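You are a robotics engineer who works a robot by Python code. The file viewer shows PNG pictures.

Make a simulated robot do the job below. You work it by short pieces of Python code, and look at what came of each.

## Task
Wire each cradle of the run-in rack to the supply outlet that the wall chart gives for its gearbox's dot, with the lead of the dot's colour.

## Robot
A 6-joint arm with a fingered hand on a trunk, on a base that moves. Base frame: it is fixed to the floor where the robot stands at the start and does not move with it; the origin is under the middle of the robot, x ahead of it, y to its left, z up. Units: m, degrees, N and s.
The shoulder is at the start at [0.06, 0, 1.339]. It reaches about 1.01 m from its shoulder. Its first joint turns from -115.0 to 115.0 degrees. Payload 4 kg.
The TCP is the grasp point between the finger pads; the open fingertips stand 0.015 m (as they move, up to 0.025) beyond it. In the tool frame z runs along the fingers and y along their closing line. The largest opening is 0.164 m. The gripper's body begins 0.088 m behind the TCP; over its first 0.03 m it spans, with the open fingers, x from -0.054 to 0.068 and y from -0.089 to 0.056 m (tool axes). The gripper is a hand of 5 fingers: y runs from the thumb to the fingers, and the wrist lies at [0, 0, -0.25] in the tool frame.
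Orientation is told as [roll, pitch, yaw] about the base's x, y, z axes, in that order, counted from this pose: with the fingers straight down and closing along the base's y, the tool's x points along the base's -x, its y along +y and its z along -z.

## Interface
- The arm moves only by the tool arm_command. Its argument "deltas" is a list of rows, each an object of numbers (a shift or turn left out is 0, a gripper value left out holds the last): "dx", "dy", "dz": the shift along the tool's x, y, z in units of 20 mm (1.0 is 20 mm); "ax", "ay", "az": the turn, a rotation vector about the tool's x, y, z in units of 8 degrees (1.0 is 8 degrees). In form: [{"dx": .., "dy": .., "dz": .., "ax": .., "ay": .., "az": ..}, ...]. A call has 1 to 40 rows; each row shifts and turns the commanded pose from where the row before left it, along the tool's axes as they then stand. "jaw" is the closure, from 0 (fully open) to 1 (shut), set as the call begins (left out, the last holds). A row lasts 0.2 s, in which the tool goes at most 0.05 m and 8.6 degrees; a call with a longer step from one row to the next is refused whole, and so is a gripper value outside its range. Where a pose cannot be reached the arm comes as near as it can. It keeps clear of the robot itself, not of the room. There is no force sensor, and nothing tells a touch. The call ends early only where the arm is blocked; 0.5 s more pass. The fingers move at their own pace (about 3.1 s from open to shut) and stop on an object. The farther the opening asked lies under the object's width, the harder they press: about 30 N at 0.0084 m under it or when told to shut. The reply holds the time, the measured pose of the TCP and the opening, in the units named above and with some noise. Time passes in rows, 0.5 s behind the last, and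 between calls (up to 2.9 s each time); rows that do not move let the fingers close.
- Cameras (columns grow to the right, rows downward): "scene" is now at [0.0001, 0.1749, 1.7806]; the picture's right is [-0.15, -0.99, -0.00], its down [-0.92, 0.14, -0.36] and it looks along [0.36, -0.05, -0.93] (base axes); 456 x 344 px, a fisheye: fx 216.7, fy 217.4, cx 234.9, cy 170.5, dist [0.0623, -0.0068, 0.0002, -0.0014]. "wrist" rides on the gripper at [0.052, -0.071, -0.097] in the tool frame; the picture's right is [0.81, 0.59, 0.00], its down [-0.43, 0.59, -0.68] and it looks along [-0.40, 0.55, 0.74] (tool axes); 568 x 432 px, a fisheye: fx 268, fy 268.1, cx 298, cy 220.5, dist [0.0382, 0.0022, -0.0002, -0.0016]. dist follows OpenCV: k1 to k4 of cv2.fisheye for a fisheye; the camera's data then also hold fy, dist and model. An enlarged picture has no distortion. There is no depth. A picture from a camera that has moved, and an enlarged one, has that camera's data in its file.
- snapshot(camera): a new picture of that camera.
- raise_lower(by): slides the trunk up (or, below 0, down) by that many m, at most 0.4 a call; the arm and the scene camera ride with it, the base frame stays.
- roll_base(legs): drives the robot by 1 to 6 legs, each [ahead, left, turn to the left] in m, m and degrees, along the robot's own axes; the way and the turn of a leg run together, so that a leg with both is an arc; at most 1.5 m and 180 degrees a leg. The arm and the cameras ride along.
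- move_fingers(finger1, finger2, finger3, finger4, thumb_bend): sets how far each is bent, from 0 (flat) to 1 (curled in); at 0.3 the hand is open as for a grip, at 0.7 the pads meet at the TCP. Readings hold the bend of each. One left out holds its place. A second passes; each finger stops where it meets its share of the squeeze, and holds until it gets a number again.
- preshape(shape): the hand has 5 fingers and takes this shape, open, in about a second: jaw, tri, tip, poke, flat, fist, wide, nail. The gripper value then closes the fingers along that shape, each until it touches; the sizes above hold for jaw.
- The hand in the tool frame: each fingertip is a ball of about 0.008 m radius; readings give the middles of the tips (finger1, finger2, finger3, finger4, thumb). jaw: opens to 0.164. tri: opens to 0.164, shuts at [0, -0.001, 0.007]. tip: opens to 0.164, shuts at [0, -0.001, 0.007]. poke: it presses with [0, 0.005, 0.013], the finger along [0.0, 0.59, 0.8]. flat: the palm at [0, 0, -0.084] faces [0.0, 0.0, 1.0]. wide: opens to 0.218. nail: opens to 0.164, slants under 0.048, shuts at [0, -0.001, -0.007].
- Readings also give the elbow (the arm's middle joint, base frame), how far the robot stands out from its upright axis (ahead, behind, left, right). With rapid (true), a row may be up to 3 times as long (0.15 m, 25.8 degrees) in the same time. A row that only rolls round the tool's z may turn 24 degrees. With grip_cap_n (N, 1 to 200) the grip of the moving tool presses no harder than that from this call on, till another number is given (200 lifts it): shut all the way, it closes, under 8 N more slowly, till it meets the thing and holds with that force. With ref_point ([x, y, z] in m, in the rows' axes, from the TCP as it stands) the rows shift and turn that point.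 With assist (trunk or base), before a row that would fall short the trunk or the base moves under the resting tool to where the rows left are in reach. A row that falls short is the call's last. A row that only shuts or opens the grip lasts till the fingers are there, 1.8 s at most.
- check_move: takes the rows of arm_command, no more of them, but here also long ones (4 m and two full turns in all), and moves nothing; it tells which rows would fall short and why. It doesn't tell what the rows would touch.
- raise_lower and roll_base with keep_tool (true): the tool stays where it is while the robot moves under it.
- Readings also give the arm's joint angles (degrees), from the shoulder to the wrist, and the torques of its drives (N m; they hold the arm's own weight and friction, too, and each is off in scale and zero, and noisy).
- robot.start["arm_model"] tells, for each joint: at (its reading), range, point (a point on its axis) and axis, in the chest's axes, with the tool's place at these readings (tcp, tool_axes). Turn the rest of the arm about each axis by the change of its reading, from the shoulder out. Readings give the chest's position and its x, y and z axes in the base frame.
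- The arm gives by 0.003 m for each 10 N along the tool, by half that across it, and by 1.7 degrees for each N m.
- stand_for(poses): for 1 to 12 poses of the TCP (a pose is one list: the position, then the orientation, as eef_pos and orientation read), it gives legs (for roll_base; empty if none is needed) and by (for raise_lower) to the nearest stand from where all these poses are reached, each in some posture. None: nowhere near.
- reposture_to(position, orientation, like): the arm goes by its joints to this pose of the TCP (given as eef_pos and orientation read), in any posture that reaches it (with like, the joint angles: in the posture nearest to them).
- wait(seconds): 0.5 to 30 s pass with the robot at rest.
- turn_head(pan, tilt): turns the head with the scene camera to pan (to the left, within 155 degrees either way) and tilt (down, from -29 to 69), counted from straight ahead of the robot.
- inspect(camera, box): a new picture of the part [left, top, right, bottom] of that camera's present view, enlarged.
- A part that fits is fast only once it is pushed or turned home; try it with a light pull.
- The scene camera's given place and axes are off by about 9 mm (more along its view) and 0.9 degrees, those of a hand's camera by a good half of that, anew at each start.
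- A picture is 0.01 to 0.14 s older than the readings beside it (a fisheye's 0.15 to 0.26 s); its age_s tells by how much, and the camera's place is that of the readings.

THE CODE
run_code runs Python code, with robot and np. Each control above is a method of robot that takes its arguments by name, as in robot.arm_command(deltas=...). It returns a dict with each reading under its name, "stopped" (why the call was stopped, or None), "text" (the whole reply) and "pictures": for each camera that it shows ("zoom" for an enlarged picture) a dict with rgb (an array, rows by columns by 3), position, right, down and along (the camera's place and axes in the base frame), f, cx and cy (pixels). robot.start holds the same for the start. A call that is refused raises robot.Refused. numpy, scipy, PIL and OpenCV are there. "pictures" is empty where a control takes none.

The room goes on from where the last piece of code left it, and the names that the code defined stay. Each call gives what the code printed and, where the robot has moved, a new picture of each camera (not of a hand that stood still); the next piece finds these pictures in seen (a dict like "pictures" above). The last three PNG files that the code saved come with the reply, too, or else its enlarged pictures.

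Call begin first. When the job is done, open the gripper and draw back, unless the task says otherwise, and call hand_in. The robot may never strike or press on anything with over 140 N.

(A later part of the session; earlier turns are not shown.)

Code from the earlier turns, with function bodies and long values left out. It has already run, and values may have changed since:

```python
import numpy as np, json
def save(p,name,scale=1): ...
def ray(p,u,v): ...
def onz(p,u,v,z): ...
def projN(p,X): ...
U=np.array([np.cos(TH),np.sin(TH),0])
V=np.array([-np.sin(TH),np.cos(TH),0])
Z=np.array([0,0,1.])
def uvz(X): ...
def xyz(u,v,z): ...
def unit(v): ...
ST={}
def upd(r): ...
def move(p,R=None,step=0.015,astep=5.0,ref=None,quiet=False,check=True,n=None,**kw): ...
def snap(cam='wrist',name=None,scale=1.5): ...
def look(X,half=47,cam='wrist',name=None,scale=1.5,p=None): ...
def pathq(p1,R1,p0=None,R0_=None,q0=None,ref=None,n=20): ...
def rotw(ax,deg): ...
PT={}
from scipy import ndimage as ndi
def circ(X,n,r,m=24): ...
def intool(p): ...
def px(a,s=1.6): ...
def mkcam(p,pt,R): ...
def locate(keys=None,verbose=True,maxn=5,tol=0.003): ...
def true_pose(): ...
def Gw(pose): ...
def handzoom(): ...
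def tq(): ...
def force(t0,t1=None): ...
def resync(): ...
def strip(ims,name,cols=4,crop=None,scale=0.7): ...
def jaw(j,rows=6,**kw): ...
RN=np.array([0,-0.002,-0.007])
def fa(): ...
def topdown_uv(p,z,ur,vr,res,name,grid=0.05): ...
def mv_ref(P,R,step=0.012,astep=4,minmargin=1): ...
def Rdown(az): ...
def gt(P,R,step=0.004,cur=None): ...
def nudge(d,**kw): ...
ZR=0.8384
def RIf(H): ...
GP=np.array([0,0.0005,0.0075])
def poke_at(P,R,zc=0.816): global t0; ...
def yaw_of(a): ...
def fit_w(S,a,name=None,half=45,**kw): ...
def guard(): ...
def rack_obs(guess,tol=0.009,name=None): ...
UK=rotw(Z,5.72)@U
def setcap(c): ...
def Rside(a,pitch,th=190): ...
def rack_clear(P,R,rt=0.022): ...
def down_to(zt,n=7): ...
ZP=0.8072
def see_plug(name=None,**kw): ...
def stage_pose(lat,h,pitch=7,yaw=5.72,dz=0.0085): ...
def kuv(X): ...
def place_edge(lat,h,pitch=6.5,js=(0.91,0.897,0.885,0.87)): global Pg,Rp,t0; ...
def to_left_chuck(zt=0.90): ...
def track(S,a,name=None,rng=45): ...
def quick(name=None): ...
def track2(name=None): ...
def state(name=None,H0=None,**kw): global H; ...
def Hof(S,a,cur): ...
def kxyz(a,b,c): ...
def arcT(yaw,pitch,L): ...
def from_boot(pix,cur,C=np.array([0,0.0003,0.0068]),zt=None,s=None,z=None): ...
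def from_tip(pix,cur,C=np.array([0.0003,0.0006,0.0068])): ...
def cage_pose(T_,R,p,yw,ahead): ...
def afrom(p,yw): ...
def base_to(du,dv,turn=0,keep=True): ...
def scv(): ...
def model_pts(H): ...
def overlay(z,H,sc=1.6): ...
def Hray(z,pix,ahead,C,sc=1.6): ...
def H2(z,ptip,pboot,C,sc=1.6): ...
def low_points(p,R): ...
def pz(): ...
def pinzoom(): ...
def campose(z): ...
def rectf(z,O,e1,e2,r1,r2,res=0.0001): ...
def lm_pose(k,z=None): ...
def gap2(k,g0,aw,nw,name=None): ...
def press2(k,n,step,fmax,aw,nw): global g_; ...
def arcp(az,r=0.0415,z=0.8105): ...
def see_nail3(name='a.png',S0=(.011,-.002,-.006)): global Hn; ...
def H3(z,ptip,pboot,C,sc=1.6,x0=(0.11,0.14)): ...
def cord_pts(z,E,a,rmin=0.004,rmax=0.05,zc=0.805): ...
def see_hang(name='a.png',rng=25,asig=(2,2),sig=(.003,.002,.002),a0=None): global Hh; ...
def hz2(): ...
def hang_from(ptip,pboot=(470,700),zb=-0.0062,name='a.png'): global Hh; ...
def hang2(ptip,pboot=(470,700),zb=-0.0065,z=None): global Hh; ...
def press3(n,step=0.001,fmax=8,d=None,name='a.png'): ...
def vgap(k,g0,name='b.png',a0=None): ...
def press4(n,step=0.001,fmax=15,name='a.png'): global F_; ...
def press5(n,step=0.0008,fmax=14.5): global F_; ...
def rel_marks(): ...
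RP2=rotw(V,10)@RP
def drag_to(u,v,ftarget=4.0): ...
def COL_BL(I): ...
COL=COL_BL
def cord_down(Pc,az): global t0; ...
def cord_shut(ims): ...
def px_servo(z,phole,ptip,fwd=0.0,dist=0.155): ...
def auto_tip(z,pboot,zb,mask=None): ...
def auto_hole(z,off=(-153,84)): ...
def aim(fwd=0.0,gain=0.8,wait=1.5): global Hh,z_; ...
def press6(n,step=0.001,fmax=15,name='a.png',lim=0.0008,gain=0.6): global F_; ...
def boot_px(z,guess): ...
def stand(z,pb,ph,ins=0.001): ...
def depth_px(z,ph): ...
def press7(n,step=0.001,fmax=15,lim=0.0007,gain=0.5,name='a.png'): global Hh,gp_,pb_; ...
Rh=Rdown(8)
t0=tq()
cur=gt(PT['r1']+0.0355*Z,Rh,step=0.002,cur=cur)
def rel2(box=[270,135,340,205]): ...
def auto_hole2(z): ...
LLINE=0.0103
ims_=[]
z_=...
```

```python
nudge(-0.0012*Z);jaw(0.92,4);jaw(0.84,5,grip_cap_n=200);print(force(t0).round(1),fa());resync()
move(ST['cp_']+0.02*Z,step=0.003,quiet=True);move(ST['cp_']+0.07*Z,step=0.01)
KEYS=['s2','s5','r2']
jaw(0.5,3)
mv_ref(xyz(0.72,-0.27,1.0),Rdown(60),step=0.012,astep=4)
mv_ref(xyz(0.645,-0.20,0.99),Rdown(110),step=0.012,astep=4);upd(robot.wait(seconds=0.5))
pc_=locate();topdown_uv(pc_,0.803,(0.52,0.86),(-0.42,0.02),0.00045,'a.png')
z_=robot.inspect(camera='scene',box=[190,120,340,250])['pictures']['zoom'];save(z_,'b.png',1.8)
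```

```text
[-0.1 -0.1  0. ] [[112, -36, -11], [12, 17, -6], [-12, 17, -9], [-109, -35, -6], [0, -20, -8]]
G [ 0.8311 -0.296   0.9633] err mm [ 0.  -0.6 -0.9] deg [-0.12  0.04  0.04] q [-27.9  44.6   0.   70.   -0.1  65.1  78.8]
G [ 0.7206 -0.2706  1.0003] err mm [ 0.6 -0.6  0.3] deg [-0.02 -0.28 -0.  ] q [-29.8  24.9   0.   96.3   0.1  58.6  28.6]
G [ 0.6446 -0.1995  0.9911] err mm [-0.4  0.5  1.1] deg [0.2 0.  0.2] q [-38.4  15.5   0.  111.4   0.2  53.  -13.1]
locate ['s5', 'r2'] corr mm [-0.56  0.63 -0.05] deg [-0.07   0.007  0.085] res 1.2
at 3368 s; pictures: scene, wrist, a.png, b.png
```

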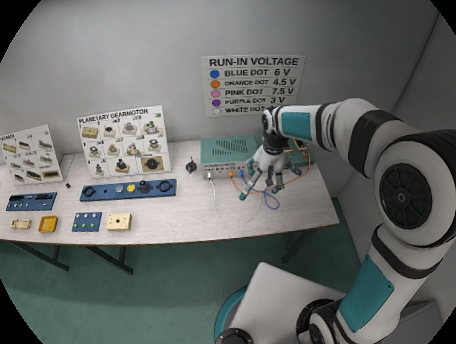

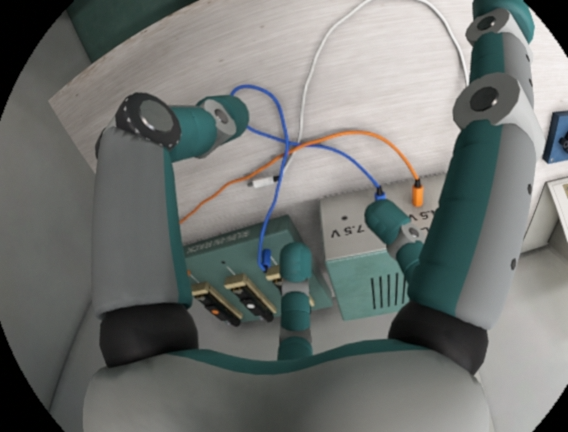

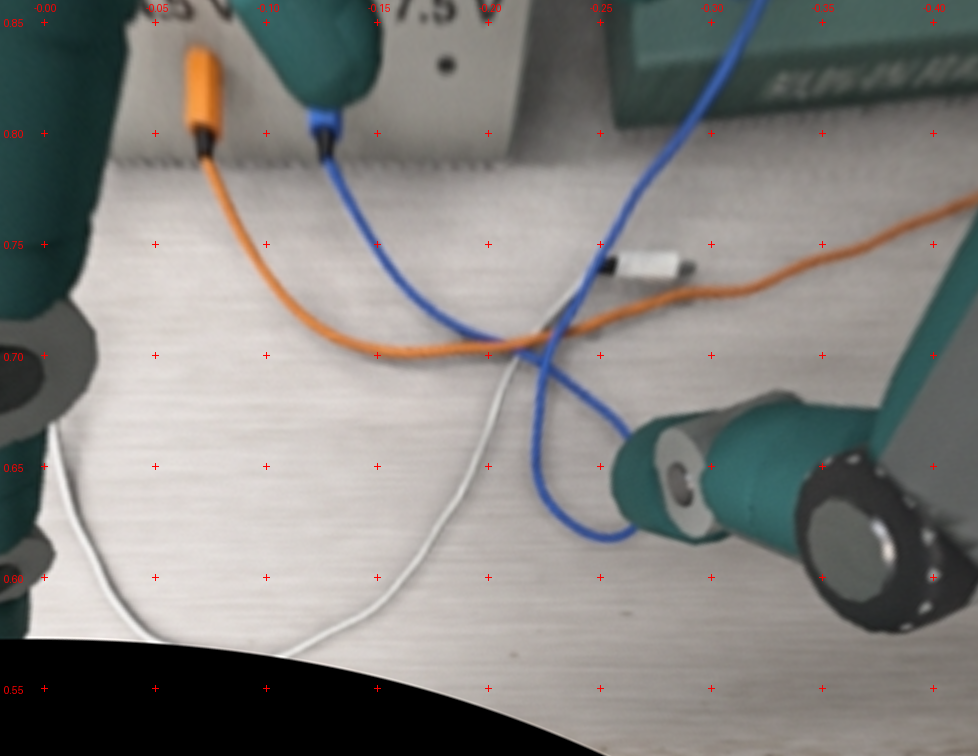

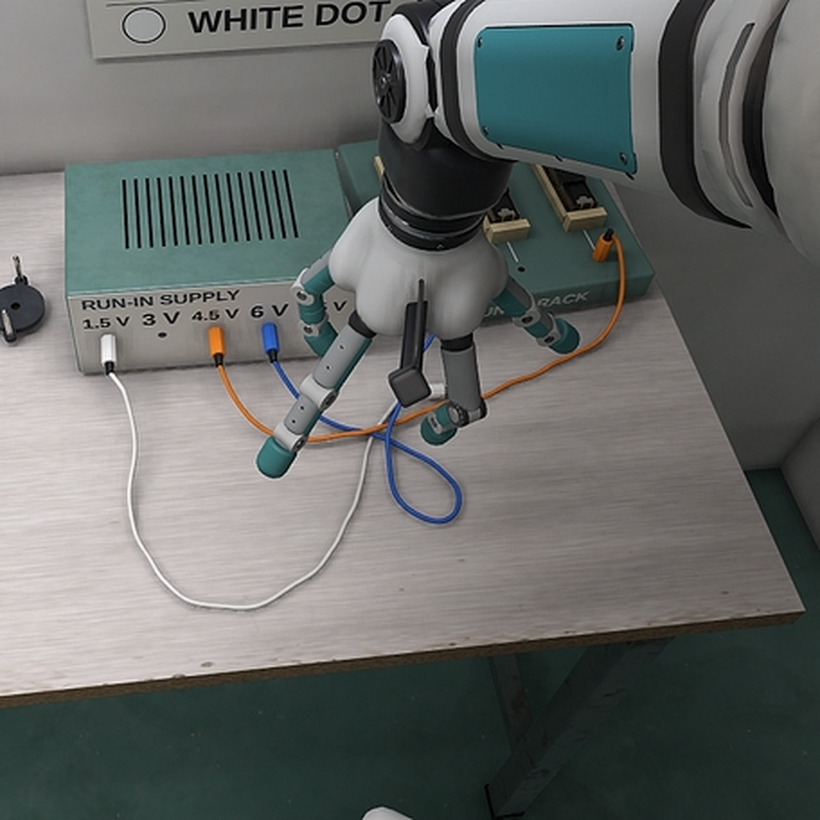

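```python
mv_ref(xyz(0.645,-0.19,0.95),Rdown(160),step=0.015,astep=5)
upd(robot.preshape(shape='poke'));G=GP.copy();resync()
mv_ref(xyz(0.645,-0.19,0.86),RP2,step=0.012);upd(robot.wait(seconds=0.5))
pc_=locate();topdown_uv(pc_,0.803,(0.56,0.76),(-0.30,-0.10),0.00025,'a.png',grid=0.02)
```

```text
G [ 0.6445 -0.1893  0.9507] err mm [-0.5  0.7  0.7] deg [0.11 0.3  0.4 ] q [-39.6  19.4   0.  112.8   0.3  47.9 -62.2]
G [ 0.6438 -0.1888  0.8592] err mm [-1.2  1.2 -0.8] deg [-0.  -0.  -0.1] q [-40.3  23.    0.  122.7  -3.7  24.5 -77.6]
locate ['s2'] corr mm [-0.07 -0.03 -0.2 ] deg [-0.002  0.005  0.001] res 0.0
at 3374 s; pictures: scene, wrist, a.png
```

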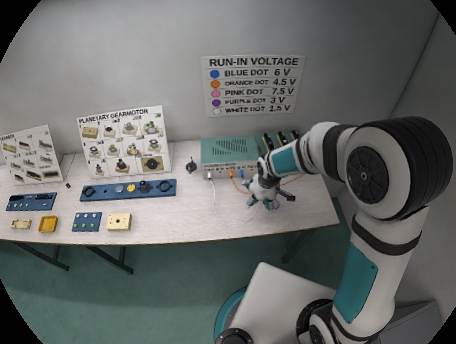

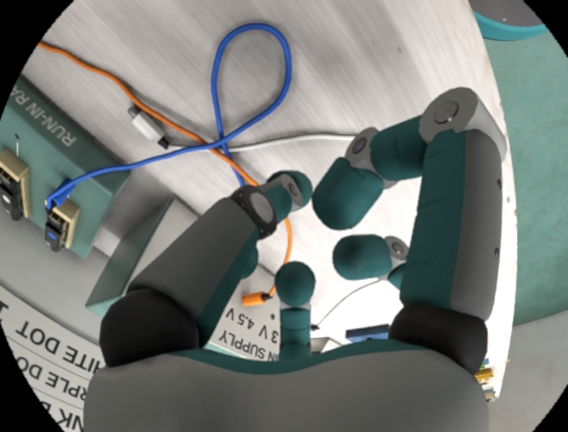

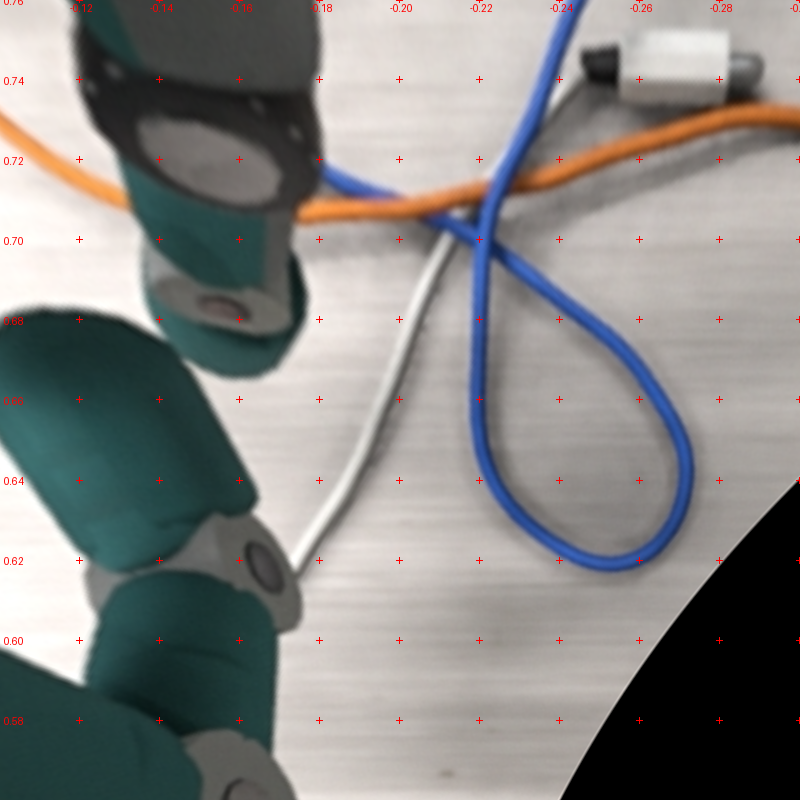

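```python
poke_at(xyz(0.655,-0.1945,0.84),RP2,zc=0.818)
drag_to(0.645,-0.17);drag_to(0.635,-0.125)
pc_=locate();topdown_uv(pc_,0.803,(0.56,0.80),(-0.32,-0.06),0.0003,'a.png',grid=0.02)
z_=robot.inspect(camera='scene',box=[190,150,310,250])['pictures']['zoom'];save(z_,'b.png',1.5)
```

```text
G [ 0.6546 -0.1937  0.8396] err mm [-0.4  0.8 -0.4] deg [ 0.07  0.19 -0.1 ] q [-39.4  26.7   0.  120.9  -3.5  22.6 -78.5]
ring [ 655.1 -193.7  818.7] want [ 655.  -194.5  818. ]
poke [ 0.6555 -0.1939  0.811 ] [-0.5 -0.8  4.4] 0.009000000000000001
[ 0.6447 -0.1696  0.8122] [ 0.3 -1.2  3.6]
[ 0.635  -0.124   0.8112] [ 0.9 -2.   3. ]
locate [] corr mm [0. 0. 0.] deg [0. 0. 0.] res None
at 3388 s; pictures: scene, wrist, a.png, b.png
```

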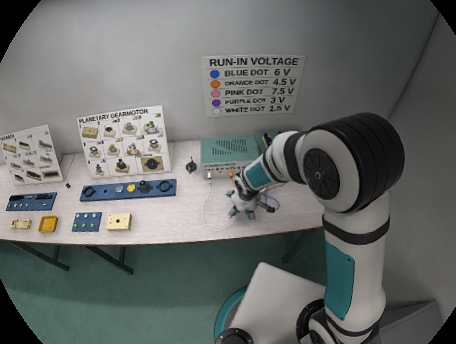

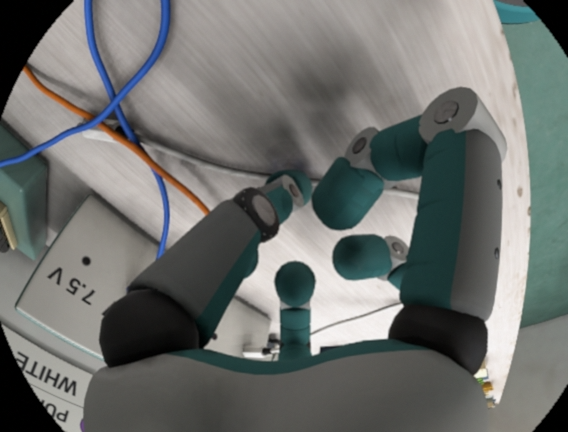

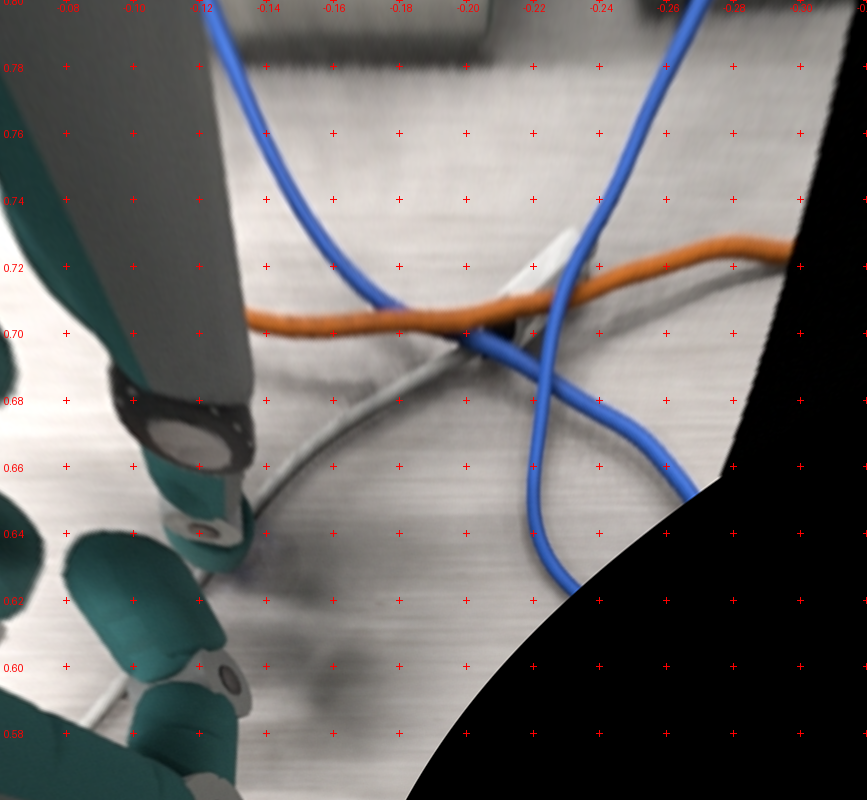

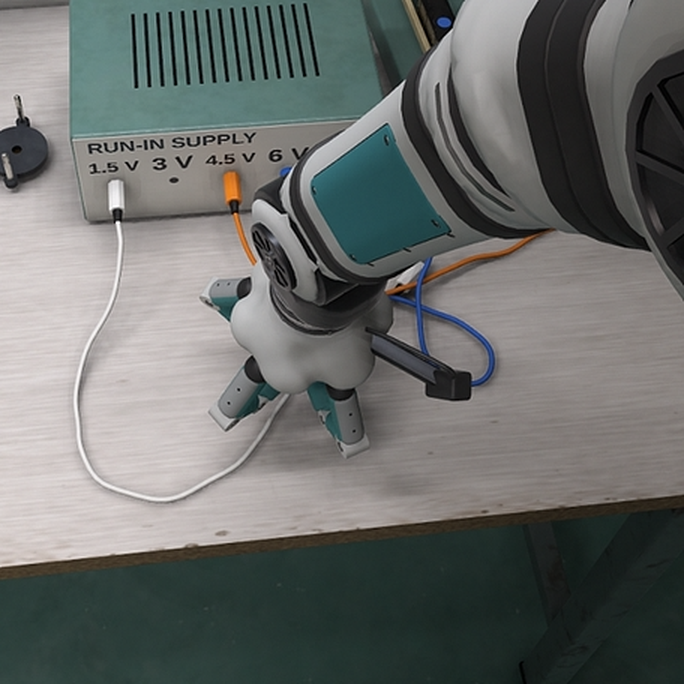

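```python
drag_to(0.63,-0.09);z1_=snap();drag_to(0.63,-0.05)
pc_=locate();topdown_uv(pc_,0.803,(0.56,0.80),(-0.28,-0.02),0.0003,'a.png',grid=0.02)
z_=robot.inspect(camera='scene',box=[180,150,300,250])['pictures']['zoom'];save(z_,'b.png',1.5)
```

```text
[ 0.6288 -0.0896  0.8116] [ 0.8 -1.9  3.8]
[ 0.6293 -0.049   0.8114] [ 0.5 -3.3  4.7]
locate [] corr mm [0. 0. 0.] deg [0. 0. 0.] res None
at 3395 s; pictures: scene, wrist, a.png, b.png
```

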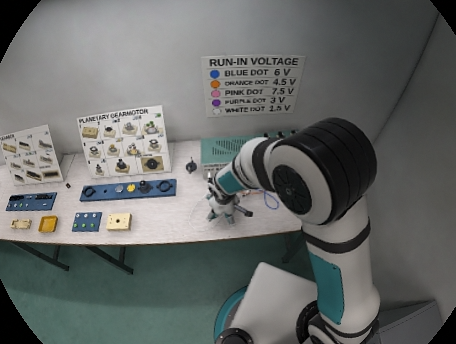

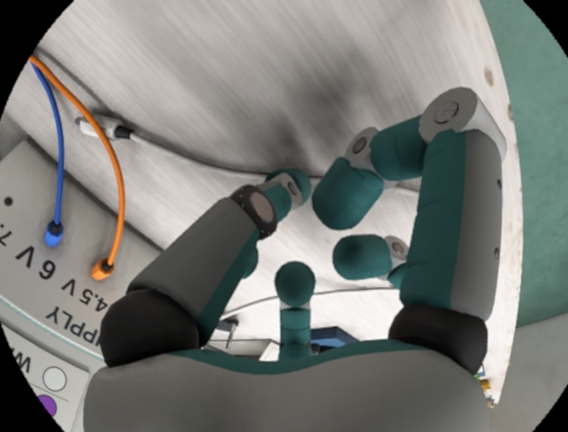

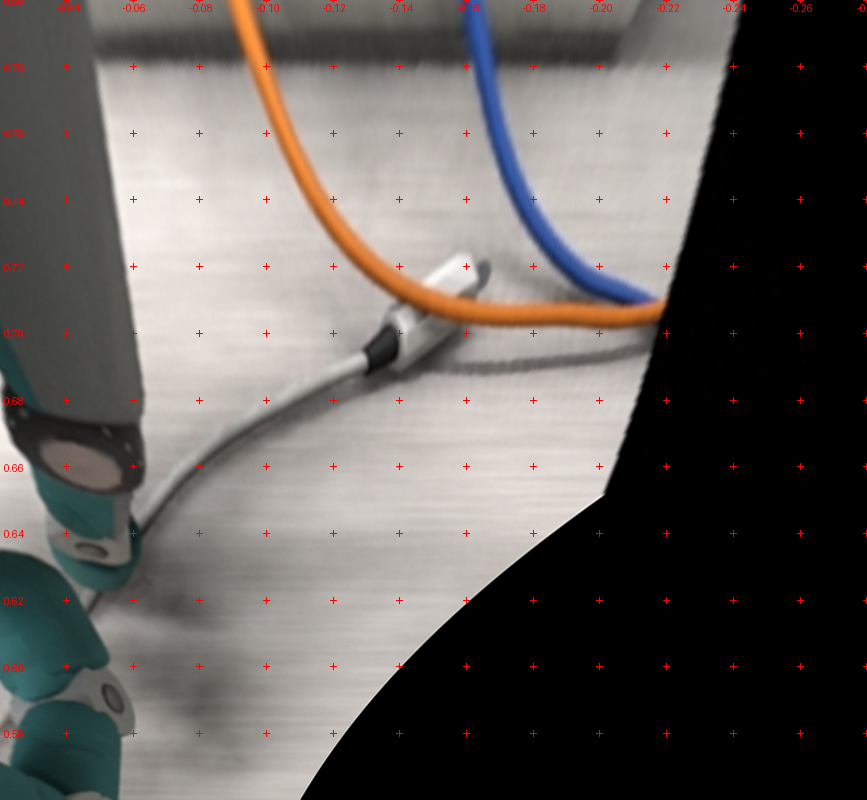

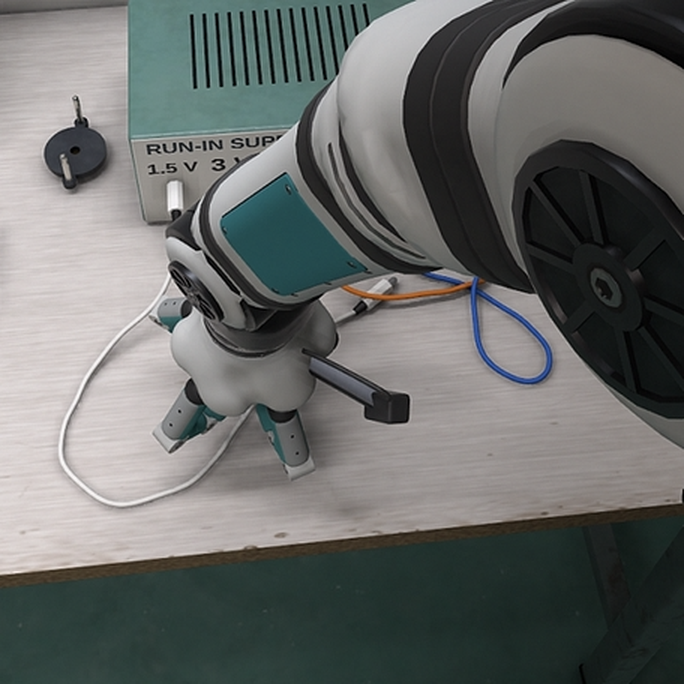

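```python
drag_to(0.598,-0.02)
move(ST['cp_']+0.008*Z,step=0.003,quiet=True);resync();move(ST['cp_']+0.11*Z,step=0.012)
G=RN.copy();mv_ref(xyz(0.62,-0.10,0.96),Rdown(110),step=0.015,astep=4)
upd(robot.preshape(shape='nail'));jaw(0.5,3,grip_cap_n=200);resync();upd(robot.wait(seconds=0.5))
pc_=locate();topdown_uv(pc_,0.805,(0.52,0.80),(-0.26,0.10),0.0004,'a.png',grid=0.02)
z_=robot.inspect(camera='scene',box=[180,150,300,250])['pictures']['zoom'];save(z_,'b.png',1.5)
```

```text
[ 0.5985 -0.0185  0.8106] [ 1.9 -1.8  5. ]
G [ 0.5969 -0.0183  0.9268] err mm [-0.5  0.8  0.1] deg [0.07 0.02 0.04] q [-63.3  16.9   0.  119.1  -9.5  35.5 -50.4]
G [ 0.6223 -0.1011  0.9591] err mm [ 2.3 -1.  -0.9] deg [ 0.4 -0.2  0.2] q [-50.3  18.3   0.  112.8   0.6  48.6  -1.5]
locate ['s2', 's5'] corr mm [-0.75 -0.09  0.36] deg [-0.024  0.011  0.013] res 0.5
at 3411 s; pictures: scene, wrist, a.png, b.png
```

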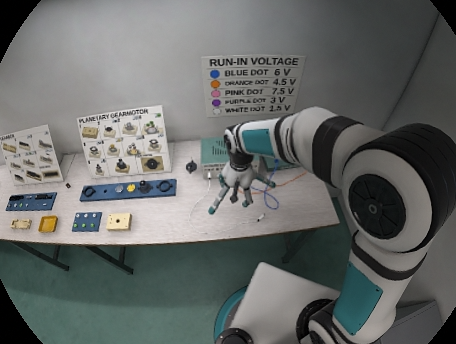

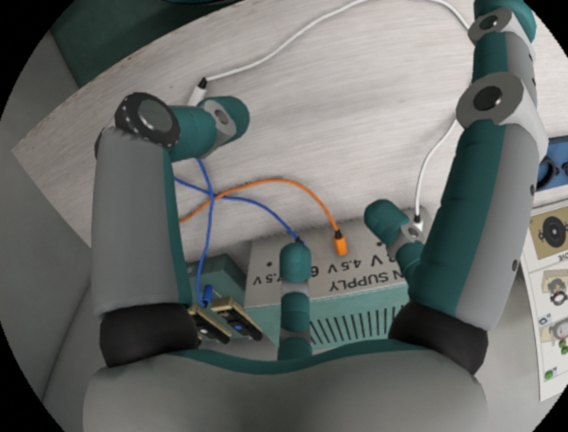

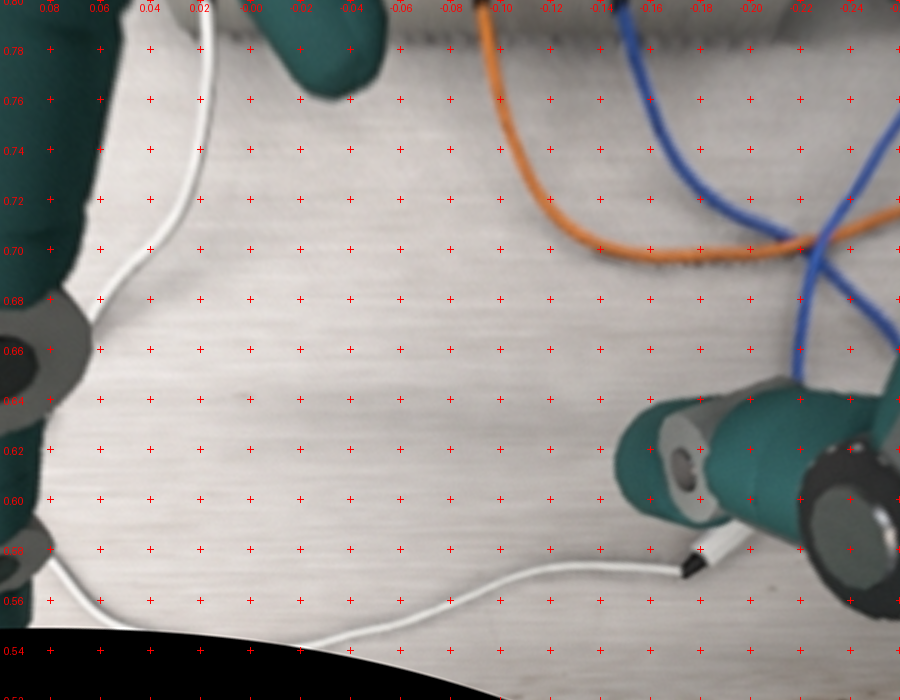

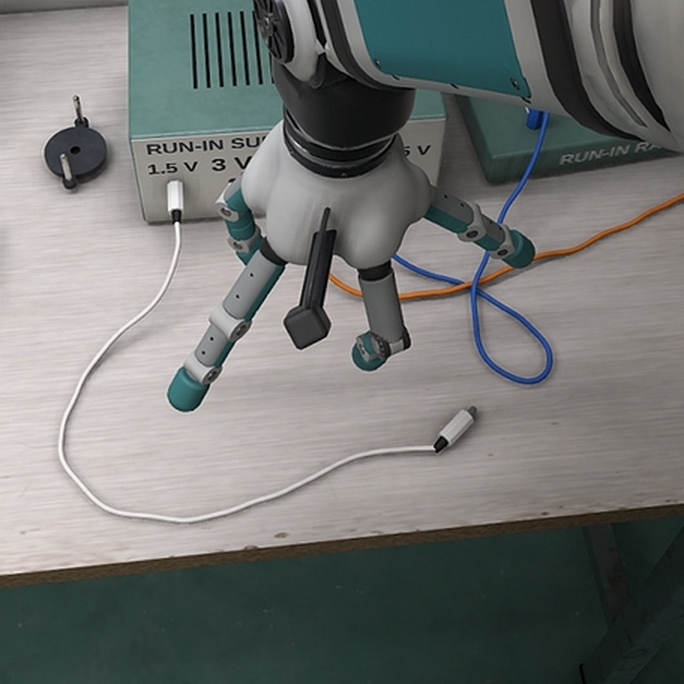

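```python
print(uvz(ST['cp']),ST['r']['stands out'])
base_to(0,0.17)
jaw(0.85,3)
mv_ref(xyz(0.59,-0.15,0.95),Rdown(10),step=0.012,astep=5)
R_=Rdown(-88);print(pathq(xyz(0.585,-0.152,0.85)-R_@G,R_,ref=G))
```

```text
[ 0.1202 -0.228   1.1167] [0.448, 0.348, 0.455, 0.312]
base [ 0.1193 -0.0586  1.1187] [array([-1.3, -2.7,  0.7]), array([-0.1,  0.1, -0.1])] [-29.5  14.8   0.  117.8   0.7  47.2 -22.5]
G [ 0.5897 -0.1496  0.9511] err mm [-0.3  0.4  1.1] deg [ 0.16 -0.23 -0.1 ] q [-22.9  11.8   0.  123.5   0.4  44.4  71.3]
{'q': array([-22.698 ,  24.4116,   0.    , 125.5511,   0.1869,  29.9614, 169.1806]), 'margin': np.float64(2.8193853803868762), 'j6': np.float64(29.9613728020525), 'jump': np.float64(4.90057748838143)}
at 3422 s; pictures: scene, wrist
```

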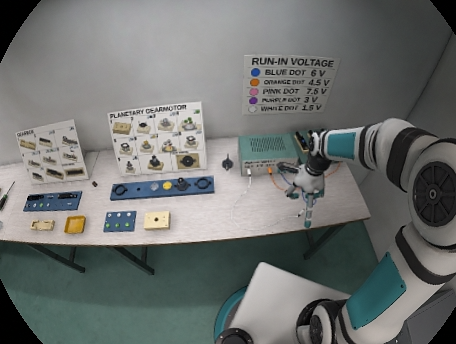

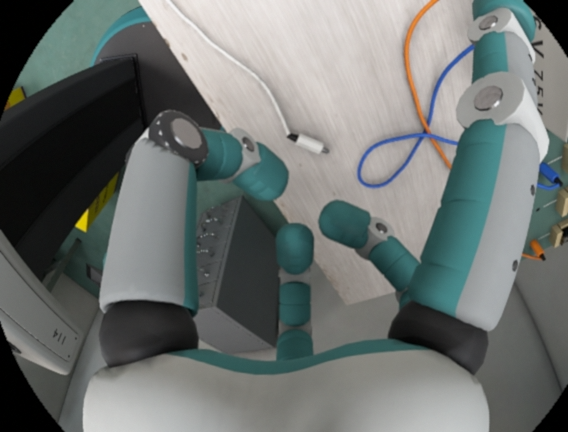

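```python
base_to(0,0.04)
mv_ref(xyz(0.59,-0.15,0.93),Rdown(-88),step=0.012,astep=5)
mv_ref(xyz(0.59,-0.152,0.85),Rdown(-88),step=0.01);upd(robot.wait(seconds=0.5))
F_=fit_w(xyz(0.592,-0.201,ZP),rotw(Z,-52)@U,'a.png',half=60,sig=(.004,.0003,.004),asig=(1.5,8),rng_px=45,rots=(-8,-4,0,4,8))
E_=F_['S']-0.0358*F_['a'];pc_=locate();zA_=mkcam(look(E_+0.012*V,60,p=pc_),*pc_['tool']);save(zA_,'b.png',1.6);print(uvz(E_))
```

```text
base [ 0.1199 -0.019   1.1174] [array([-0.4,  0.1,  1.7]), array([ 0.3, -0.1,  0. ])] [-17.6  13.1   0.  121.9   0.4  45.   66. ]
G [ 0.5917 -0.1487  0.9278] err mm [ 1.7  1.3 -2.2] deg [-0.04  0.22  0.2 ] q [-18.1  15.4   0.  122.7  -0.1  42.  164.6]
G [ 0.5911 -0.1515  0.8482] err mm [ 1.1  0.5 -1.8] deg [-0.01  0.32  0.2 ] q [-17.8  25.7   0.  123.2  -0.2  31.2 164.3]
S [ 594.3 -198.3  807.4] [ 0.6434 -0.7655  0.0065] rear [ 577.6 -178.5  807.2] 46.2 85
locate [] corr mm [0. 0. 0.] deg [0. 0. 0.] res None
[ 0.5712 -0.1709  0.8071]
at 3431 s; pictures: scene, wrist, a.png, b.png
```

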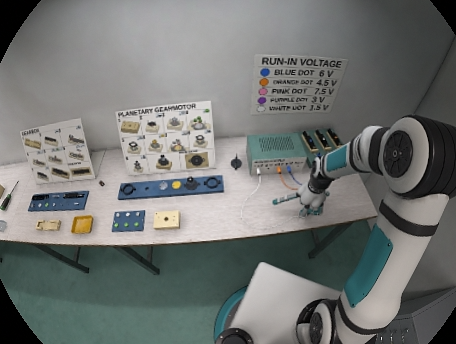

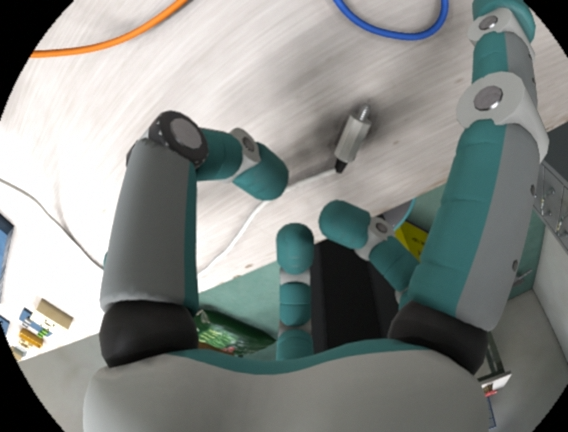

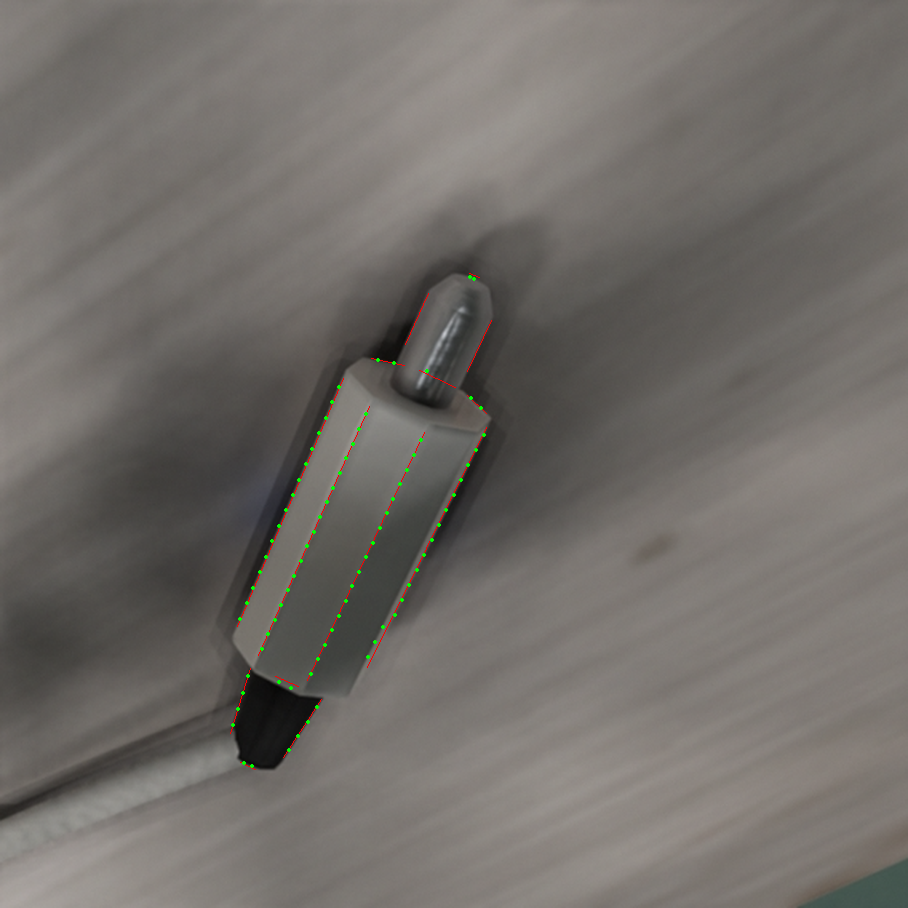

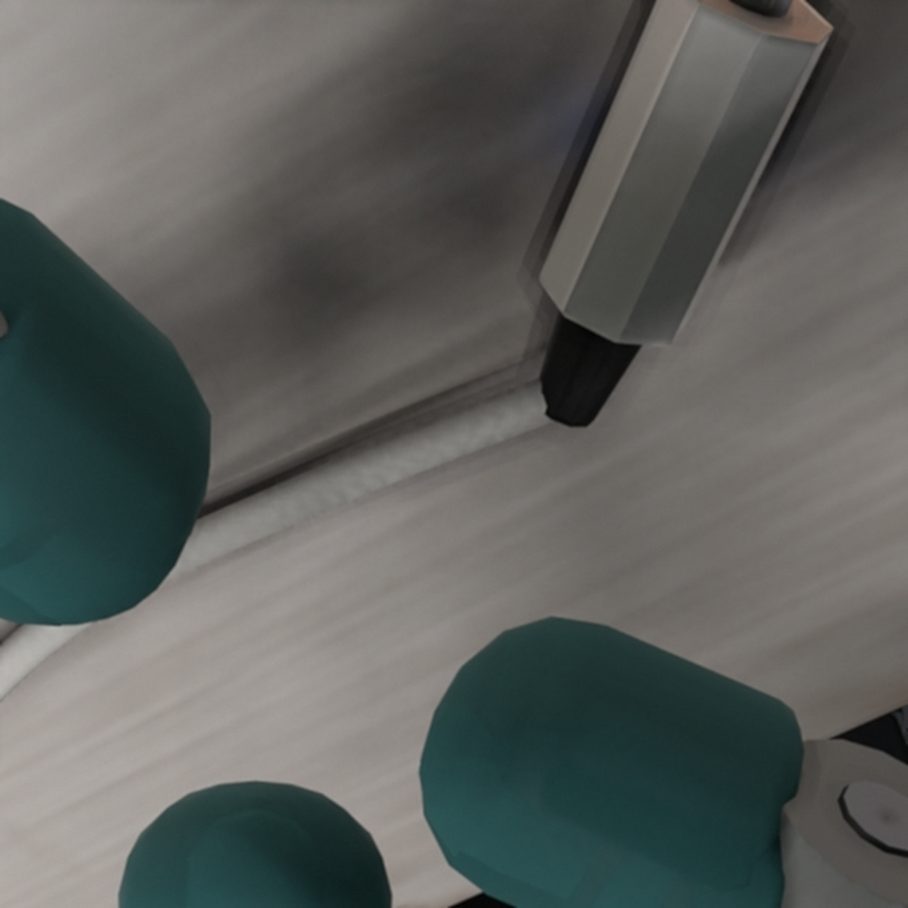

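```python
pts_=[onz(zA_,*px(p_),h_) for p_,h_ in (((520,412),.8068),((420,448),.806),((320,487),.805),((220,534),.804))]
for X_ in pts_: print(uvz(X_),round(np.linalg.norm((X_-E_)[:2])*1000,1))
rs_=[np.linalg.norm((X_-E_)[:2]) for X_ in pts_];Pc_=np.array([np.interp(0.0148,rs_,[X_[i] for X_ in pts_]) for i in range(3)]);Pc_[2]=ZP;az_=yaw_of(pts_[0]-pts_[3]);print(uvz(Pc_),az_)
ims_=cord_down(Pc_,max(az_,-92));strip(ims_,'a.png',cols=3,scale=0.8)
```

```text
[ 0.5728 -0.1677  0.8068] 3.6
[ 0.5739 -0.1586  0.806 ] 12.6
[ 0.5748 -0.1489  0.805 ] 22.3
[ 0.5749 -0.1382  0.804 ] 32.9
[ 0.5741 -0.1564  0.8072] -94.07594543288438
G [ 0.5756 -0.1562  0.8357] err mm [ 1.5  0.2 -1.5] deg [-0.15  0.17  0.2 ] q [-16.7  26.1   0.  125.7  -0.2  28.1 167.4]
ring [ 574.5 -156.3  817.8] want [ 574.1 -156.4  819.2]
ring [ 573.  -156.6  812.7] want [ 574.1 -156.4  811.2]
[[107, -35, -6], [10, 14, -7], [-10, 13, -8], [-113, -37, -9], [0, -17, -7]]
1.0 cmd z 0.8127 [ 0.5732 -0.1566  0.8118] [-0.5 -0.1  0.2] [ 0.08  0.01 -0.11]
2.0 cmd z 0.8117 [ 0.5728 -0.1562  0.8109] [-0.3  0.4  1. ] [ 0.08 -0.07 -0.11]
3.0 cmd z 0.8107 [ 0.5731 -0.1566  0.8095] [-0.5 -0.3  0.1] [-0.12  0.07 -0.11]
4.0 cmd z 0.8097 [ 0.5722 -0.1559  0.8083] [-0.2  0.   0.8] [-0.34 -0.03 -0.09]
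5.0 cmd z 0.8087 [ 0.5727 -0.1573  0.808 ] [-0.  -0.2 -0.7] [-0.45  0.07 -0.01]
6.0 cmd z 0.8077 [ 0.5728 -0.1572  0.8077] [-0.9 -0.6  3.4] [ 1.38  0.03 -0.15]
at 3440 s; pictures: scene, wrist, a.png
```

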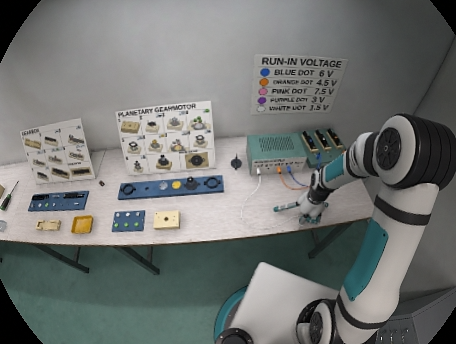

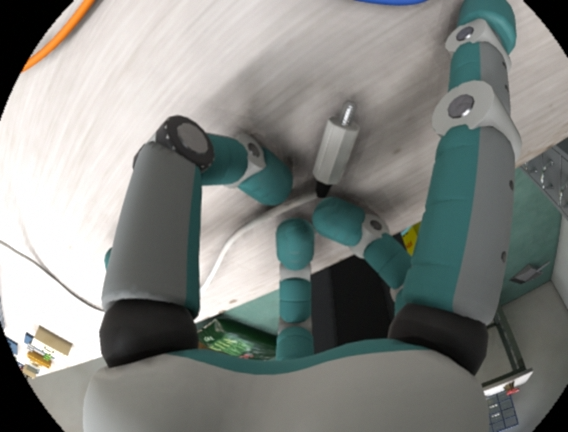

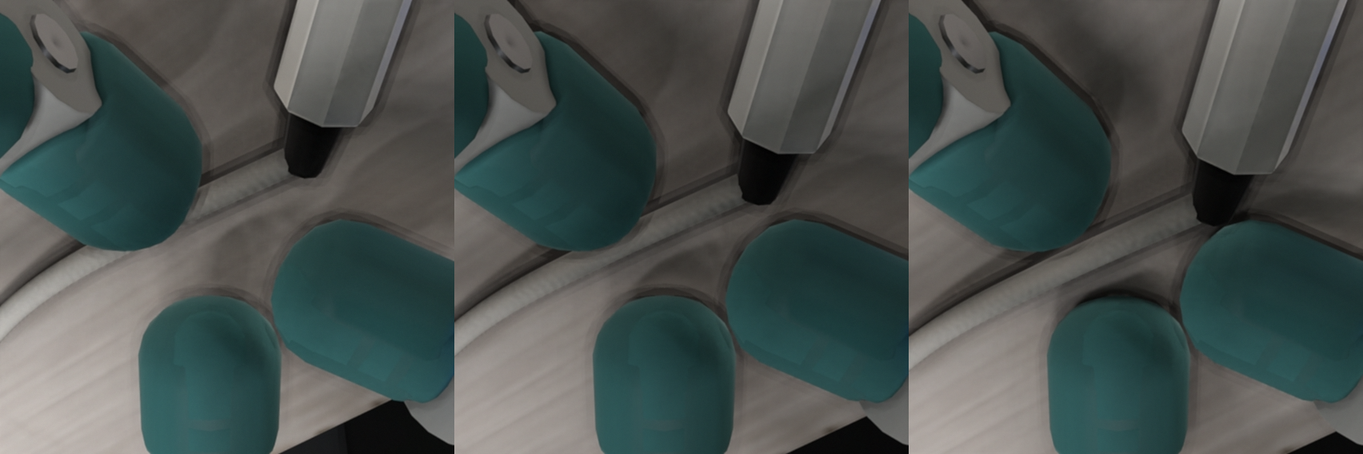

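```python
z_=intool(handzoom())
for nm_,p_ in (('white',(306,212)),('blue then',(297,187)),('orange then',(297,189))):
    o_,d_=ray(z_,*(np.array(p_)/0.8));print(nm_,((o_+d_*(-.0063-o_[2])/d_[2])*1000).round(1))
ims_=[handzoom()];cord_shut(ims_)
```

```text
white [14.9 -0.2 -6.3]
blue then [16.  -4.1 -6.3]
orange then [15.9 -3.8 -6.3]
0.0 [[106, -34, -4], [6, 7, -6], [-6, 6, -5], [-104, -33, -3], [0, -8, -6]] [0.1 1.  7. ]
0.0 [[94, -30, 3], [5, 7, -5], [-6, 6, -5], [-100, -33, 0], [0, -7, -6]]
at 3444 s; pictures: scene, wrist, a.png
```

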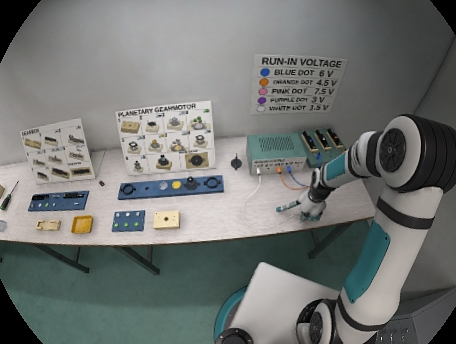

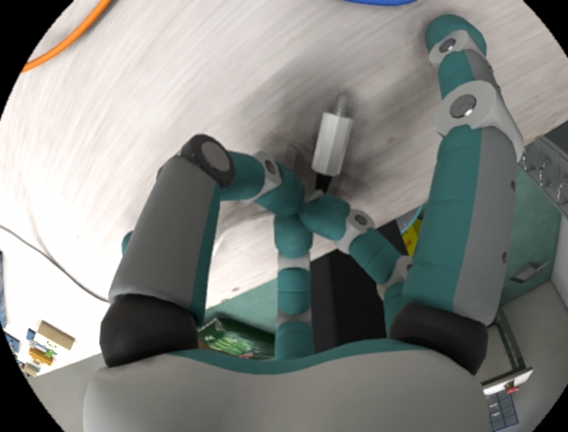

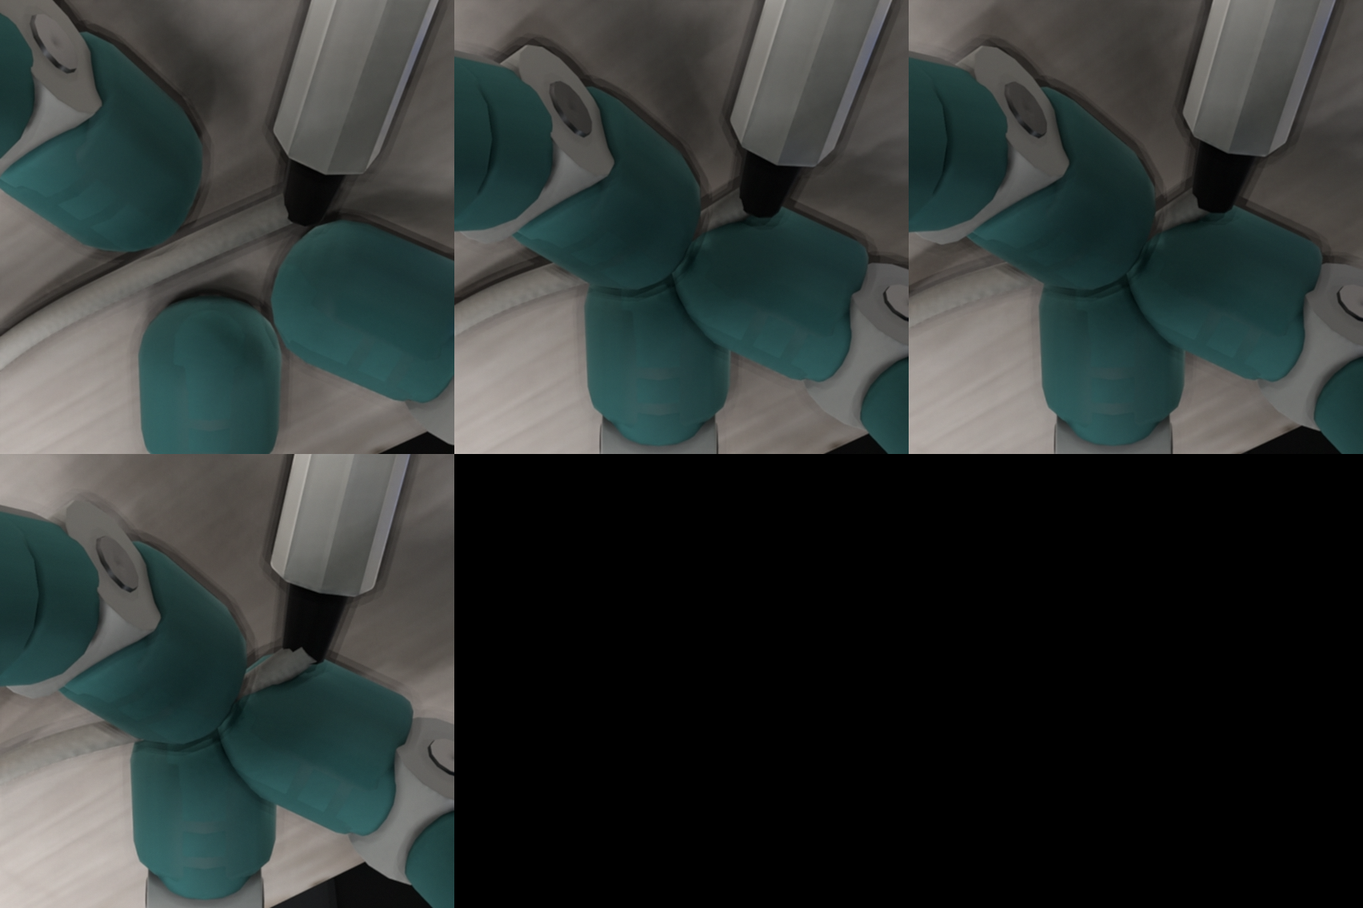

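```python
ax_=unit([F_['a'][0],F_['a'][1],0]);ims_=[];HB2=[270,120,360,210]
for dz_,dx_ in ((0.01,0.004),(0.01,0.008),(0.008,0.012),(0.008,0.010),(0.012,0.0)):
    move(ST['cp_']+dz_*Z+dx_*ax_,step=0.003,quiet=True);upd(robot.wait(seconds=0.5));ims_.append(robot.inspect(camera='wrist',box=[250,90,410,250])['pictures']['zoom'])
upd(robot.wait(seconds=2));ims_.append(hz2());strip(ims_,'a.png',cols=3,scale=0.8);print(uvz(ST['p']),fa())
```

```text
[ 0.5927 -0.1828  0.8622] [[94, -30, 3], [5, 7, -5], [-6, 6, -5], [-100, -33, 0], [0, -7, -6]]
at 3456 s; pictures: scene, wrist, a.png
```

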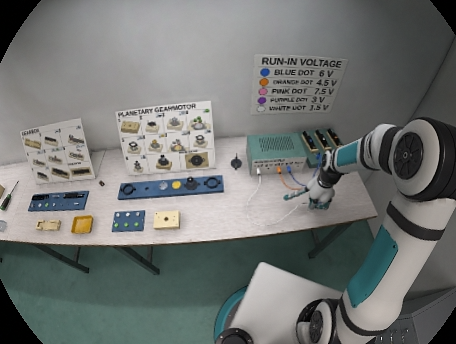

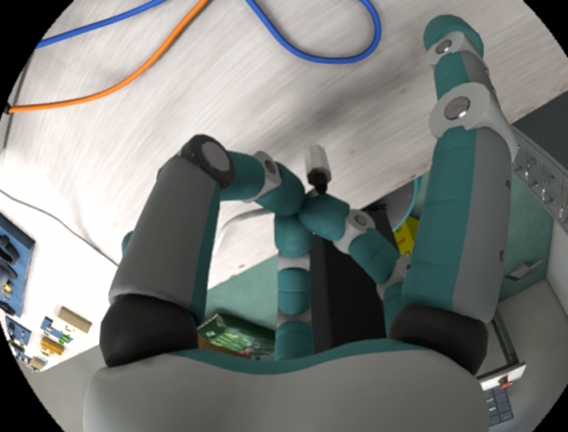

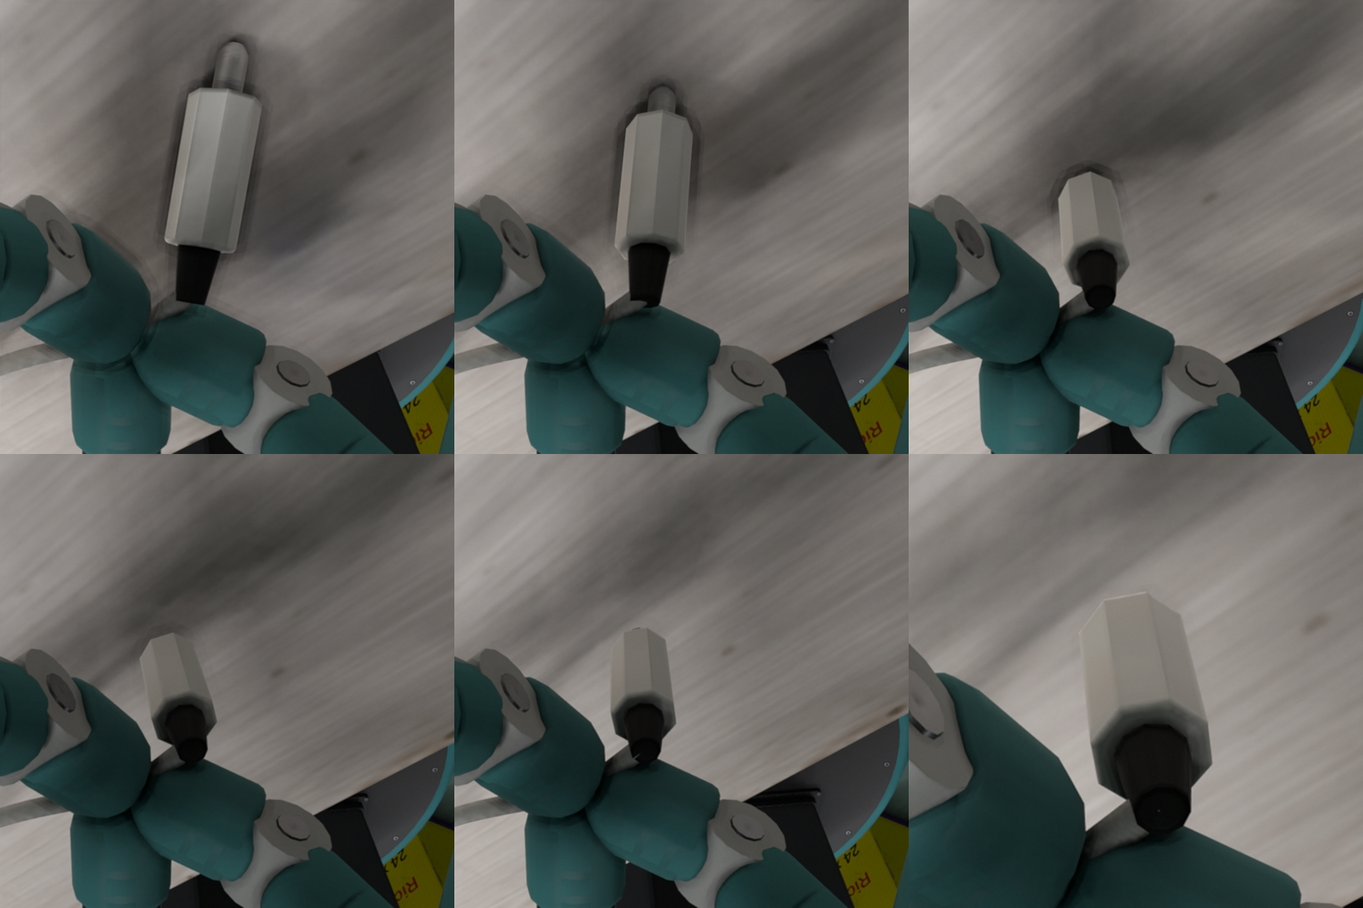

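```python
mv_ref(xyz(0.63,-0.21,0.93),Rdown(-60),step=0.007,astep=3)
mv_ref(xyz(0.67,-0.25,0.95),Rdown(0),step=0.007,astep=3)
base_to(0,-0.20);upd(robot.wait(seconds=1));save(hz2(),'a.png')
z_=robot.inspect(camera='scene',box=[190,120,340,250])['pictures']['zoom'];save(z_,'b.png',1.6)
```

```text
G [ 0.6296 -0.2112  0.9281] err mm [-0.4 -1.2 -1.9] deg [-0.18 -0.13  0.1 ] q [-12.   22.3   0.  112.4   0.   45.2 130.7]
G [ 0.6697 -0.2498  0.9478] err mm [-0.3  0.2 -2.2] deg [-0.16 -0.15 -0.  ] q [ -9.4  27.2   0.  101.3   0.1  51.2  68. ]
base [ 0.1208 -0.221   1.1178] [array([-0.7, -2.8, -1.3]), array([-0.2, -0. , -0.1])] [-31.3  22.1   0.  109.1   0.   48.5  90. ]
at 3473 s; pictures: scene, wrist, a.png, b.png
```

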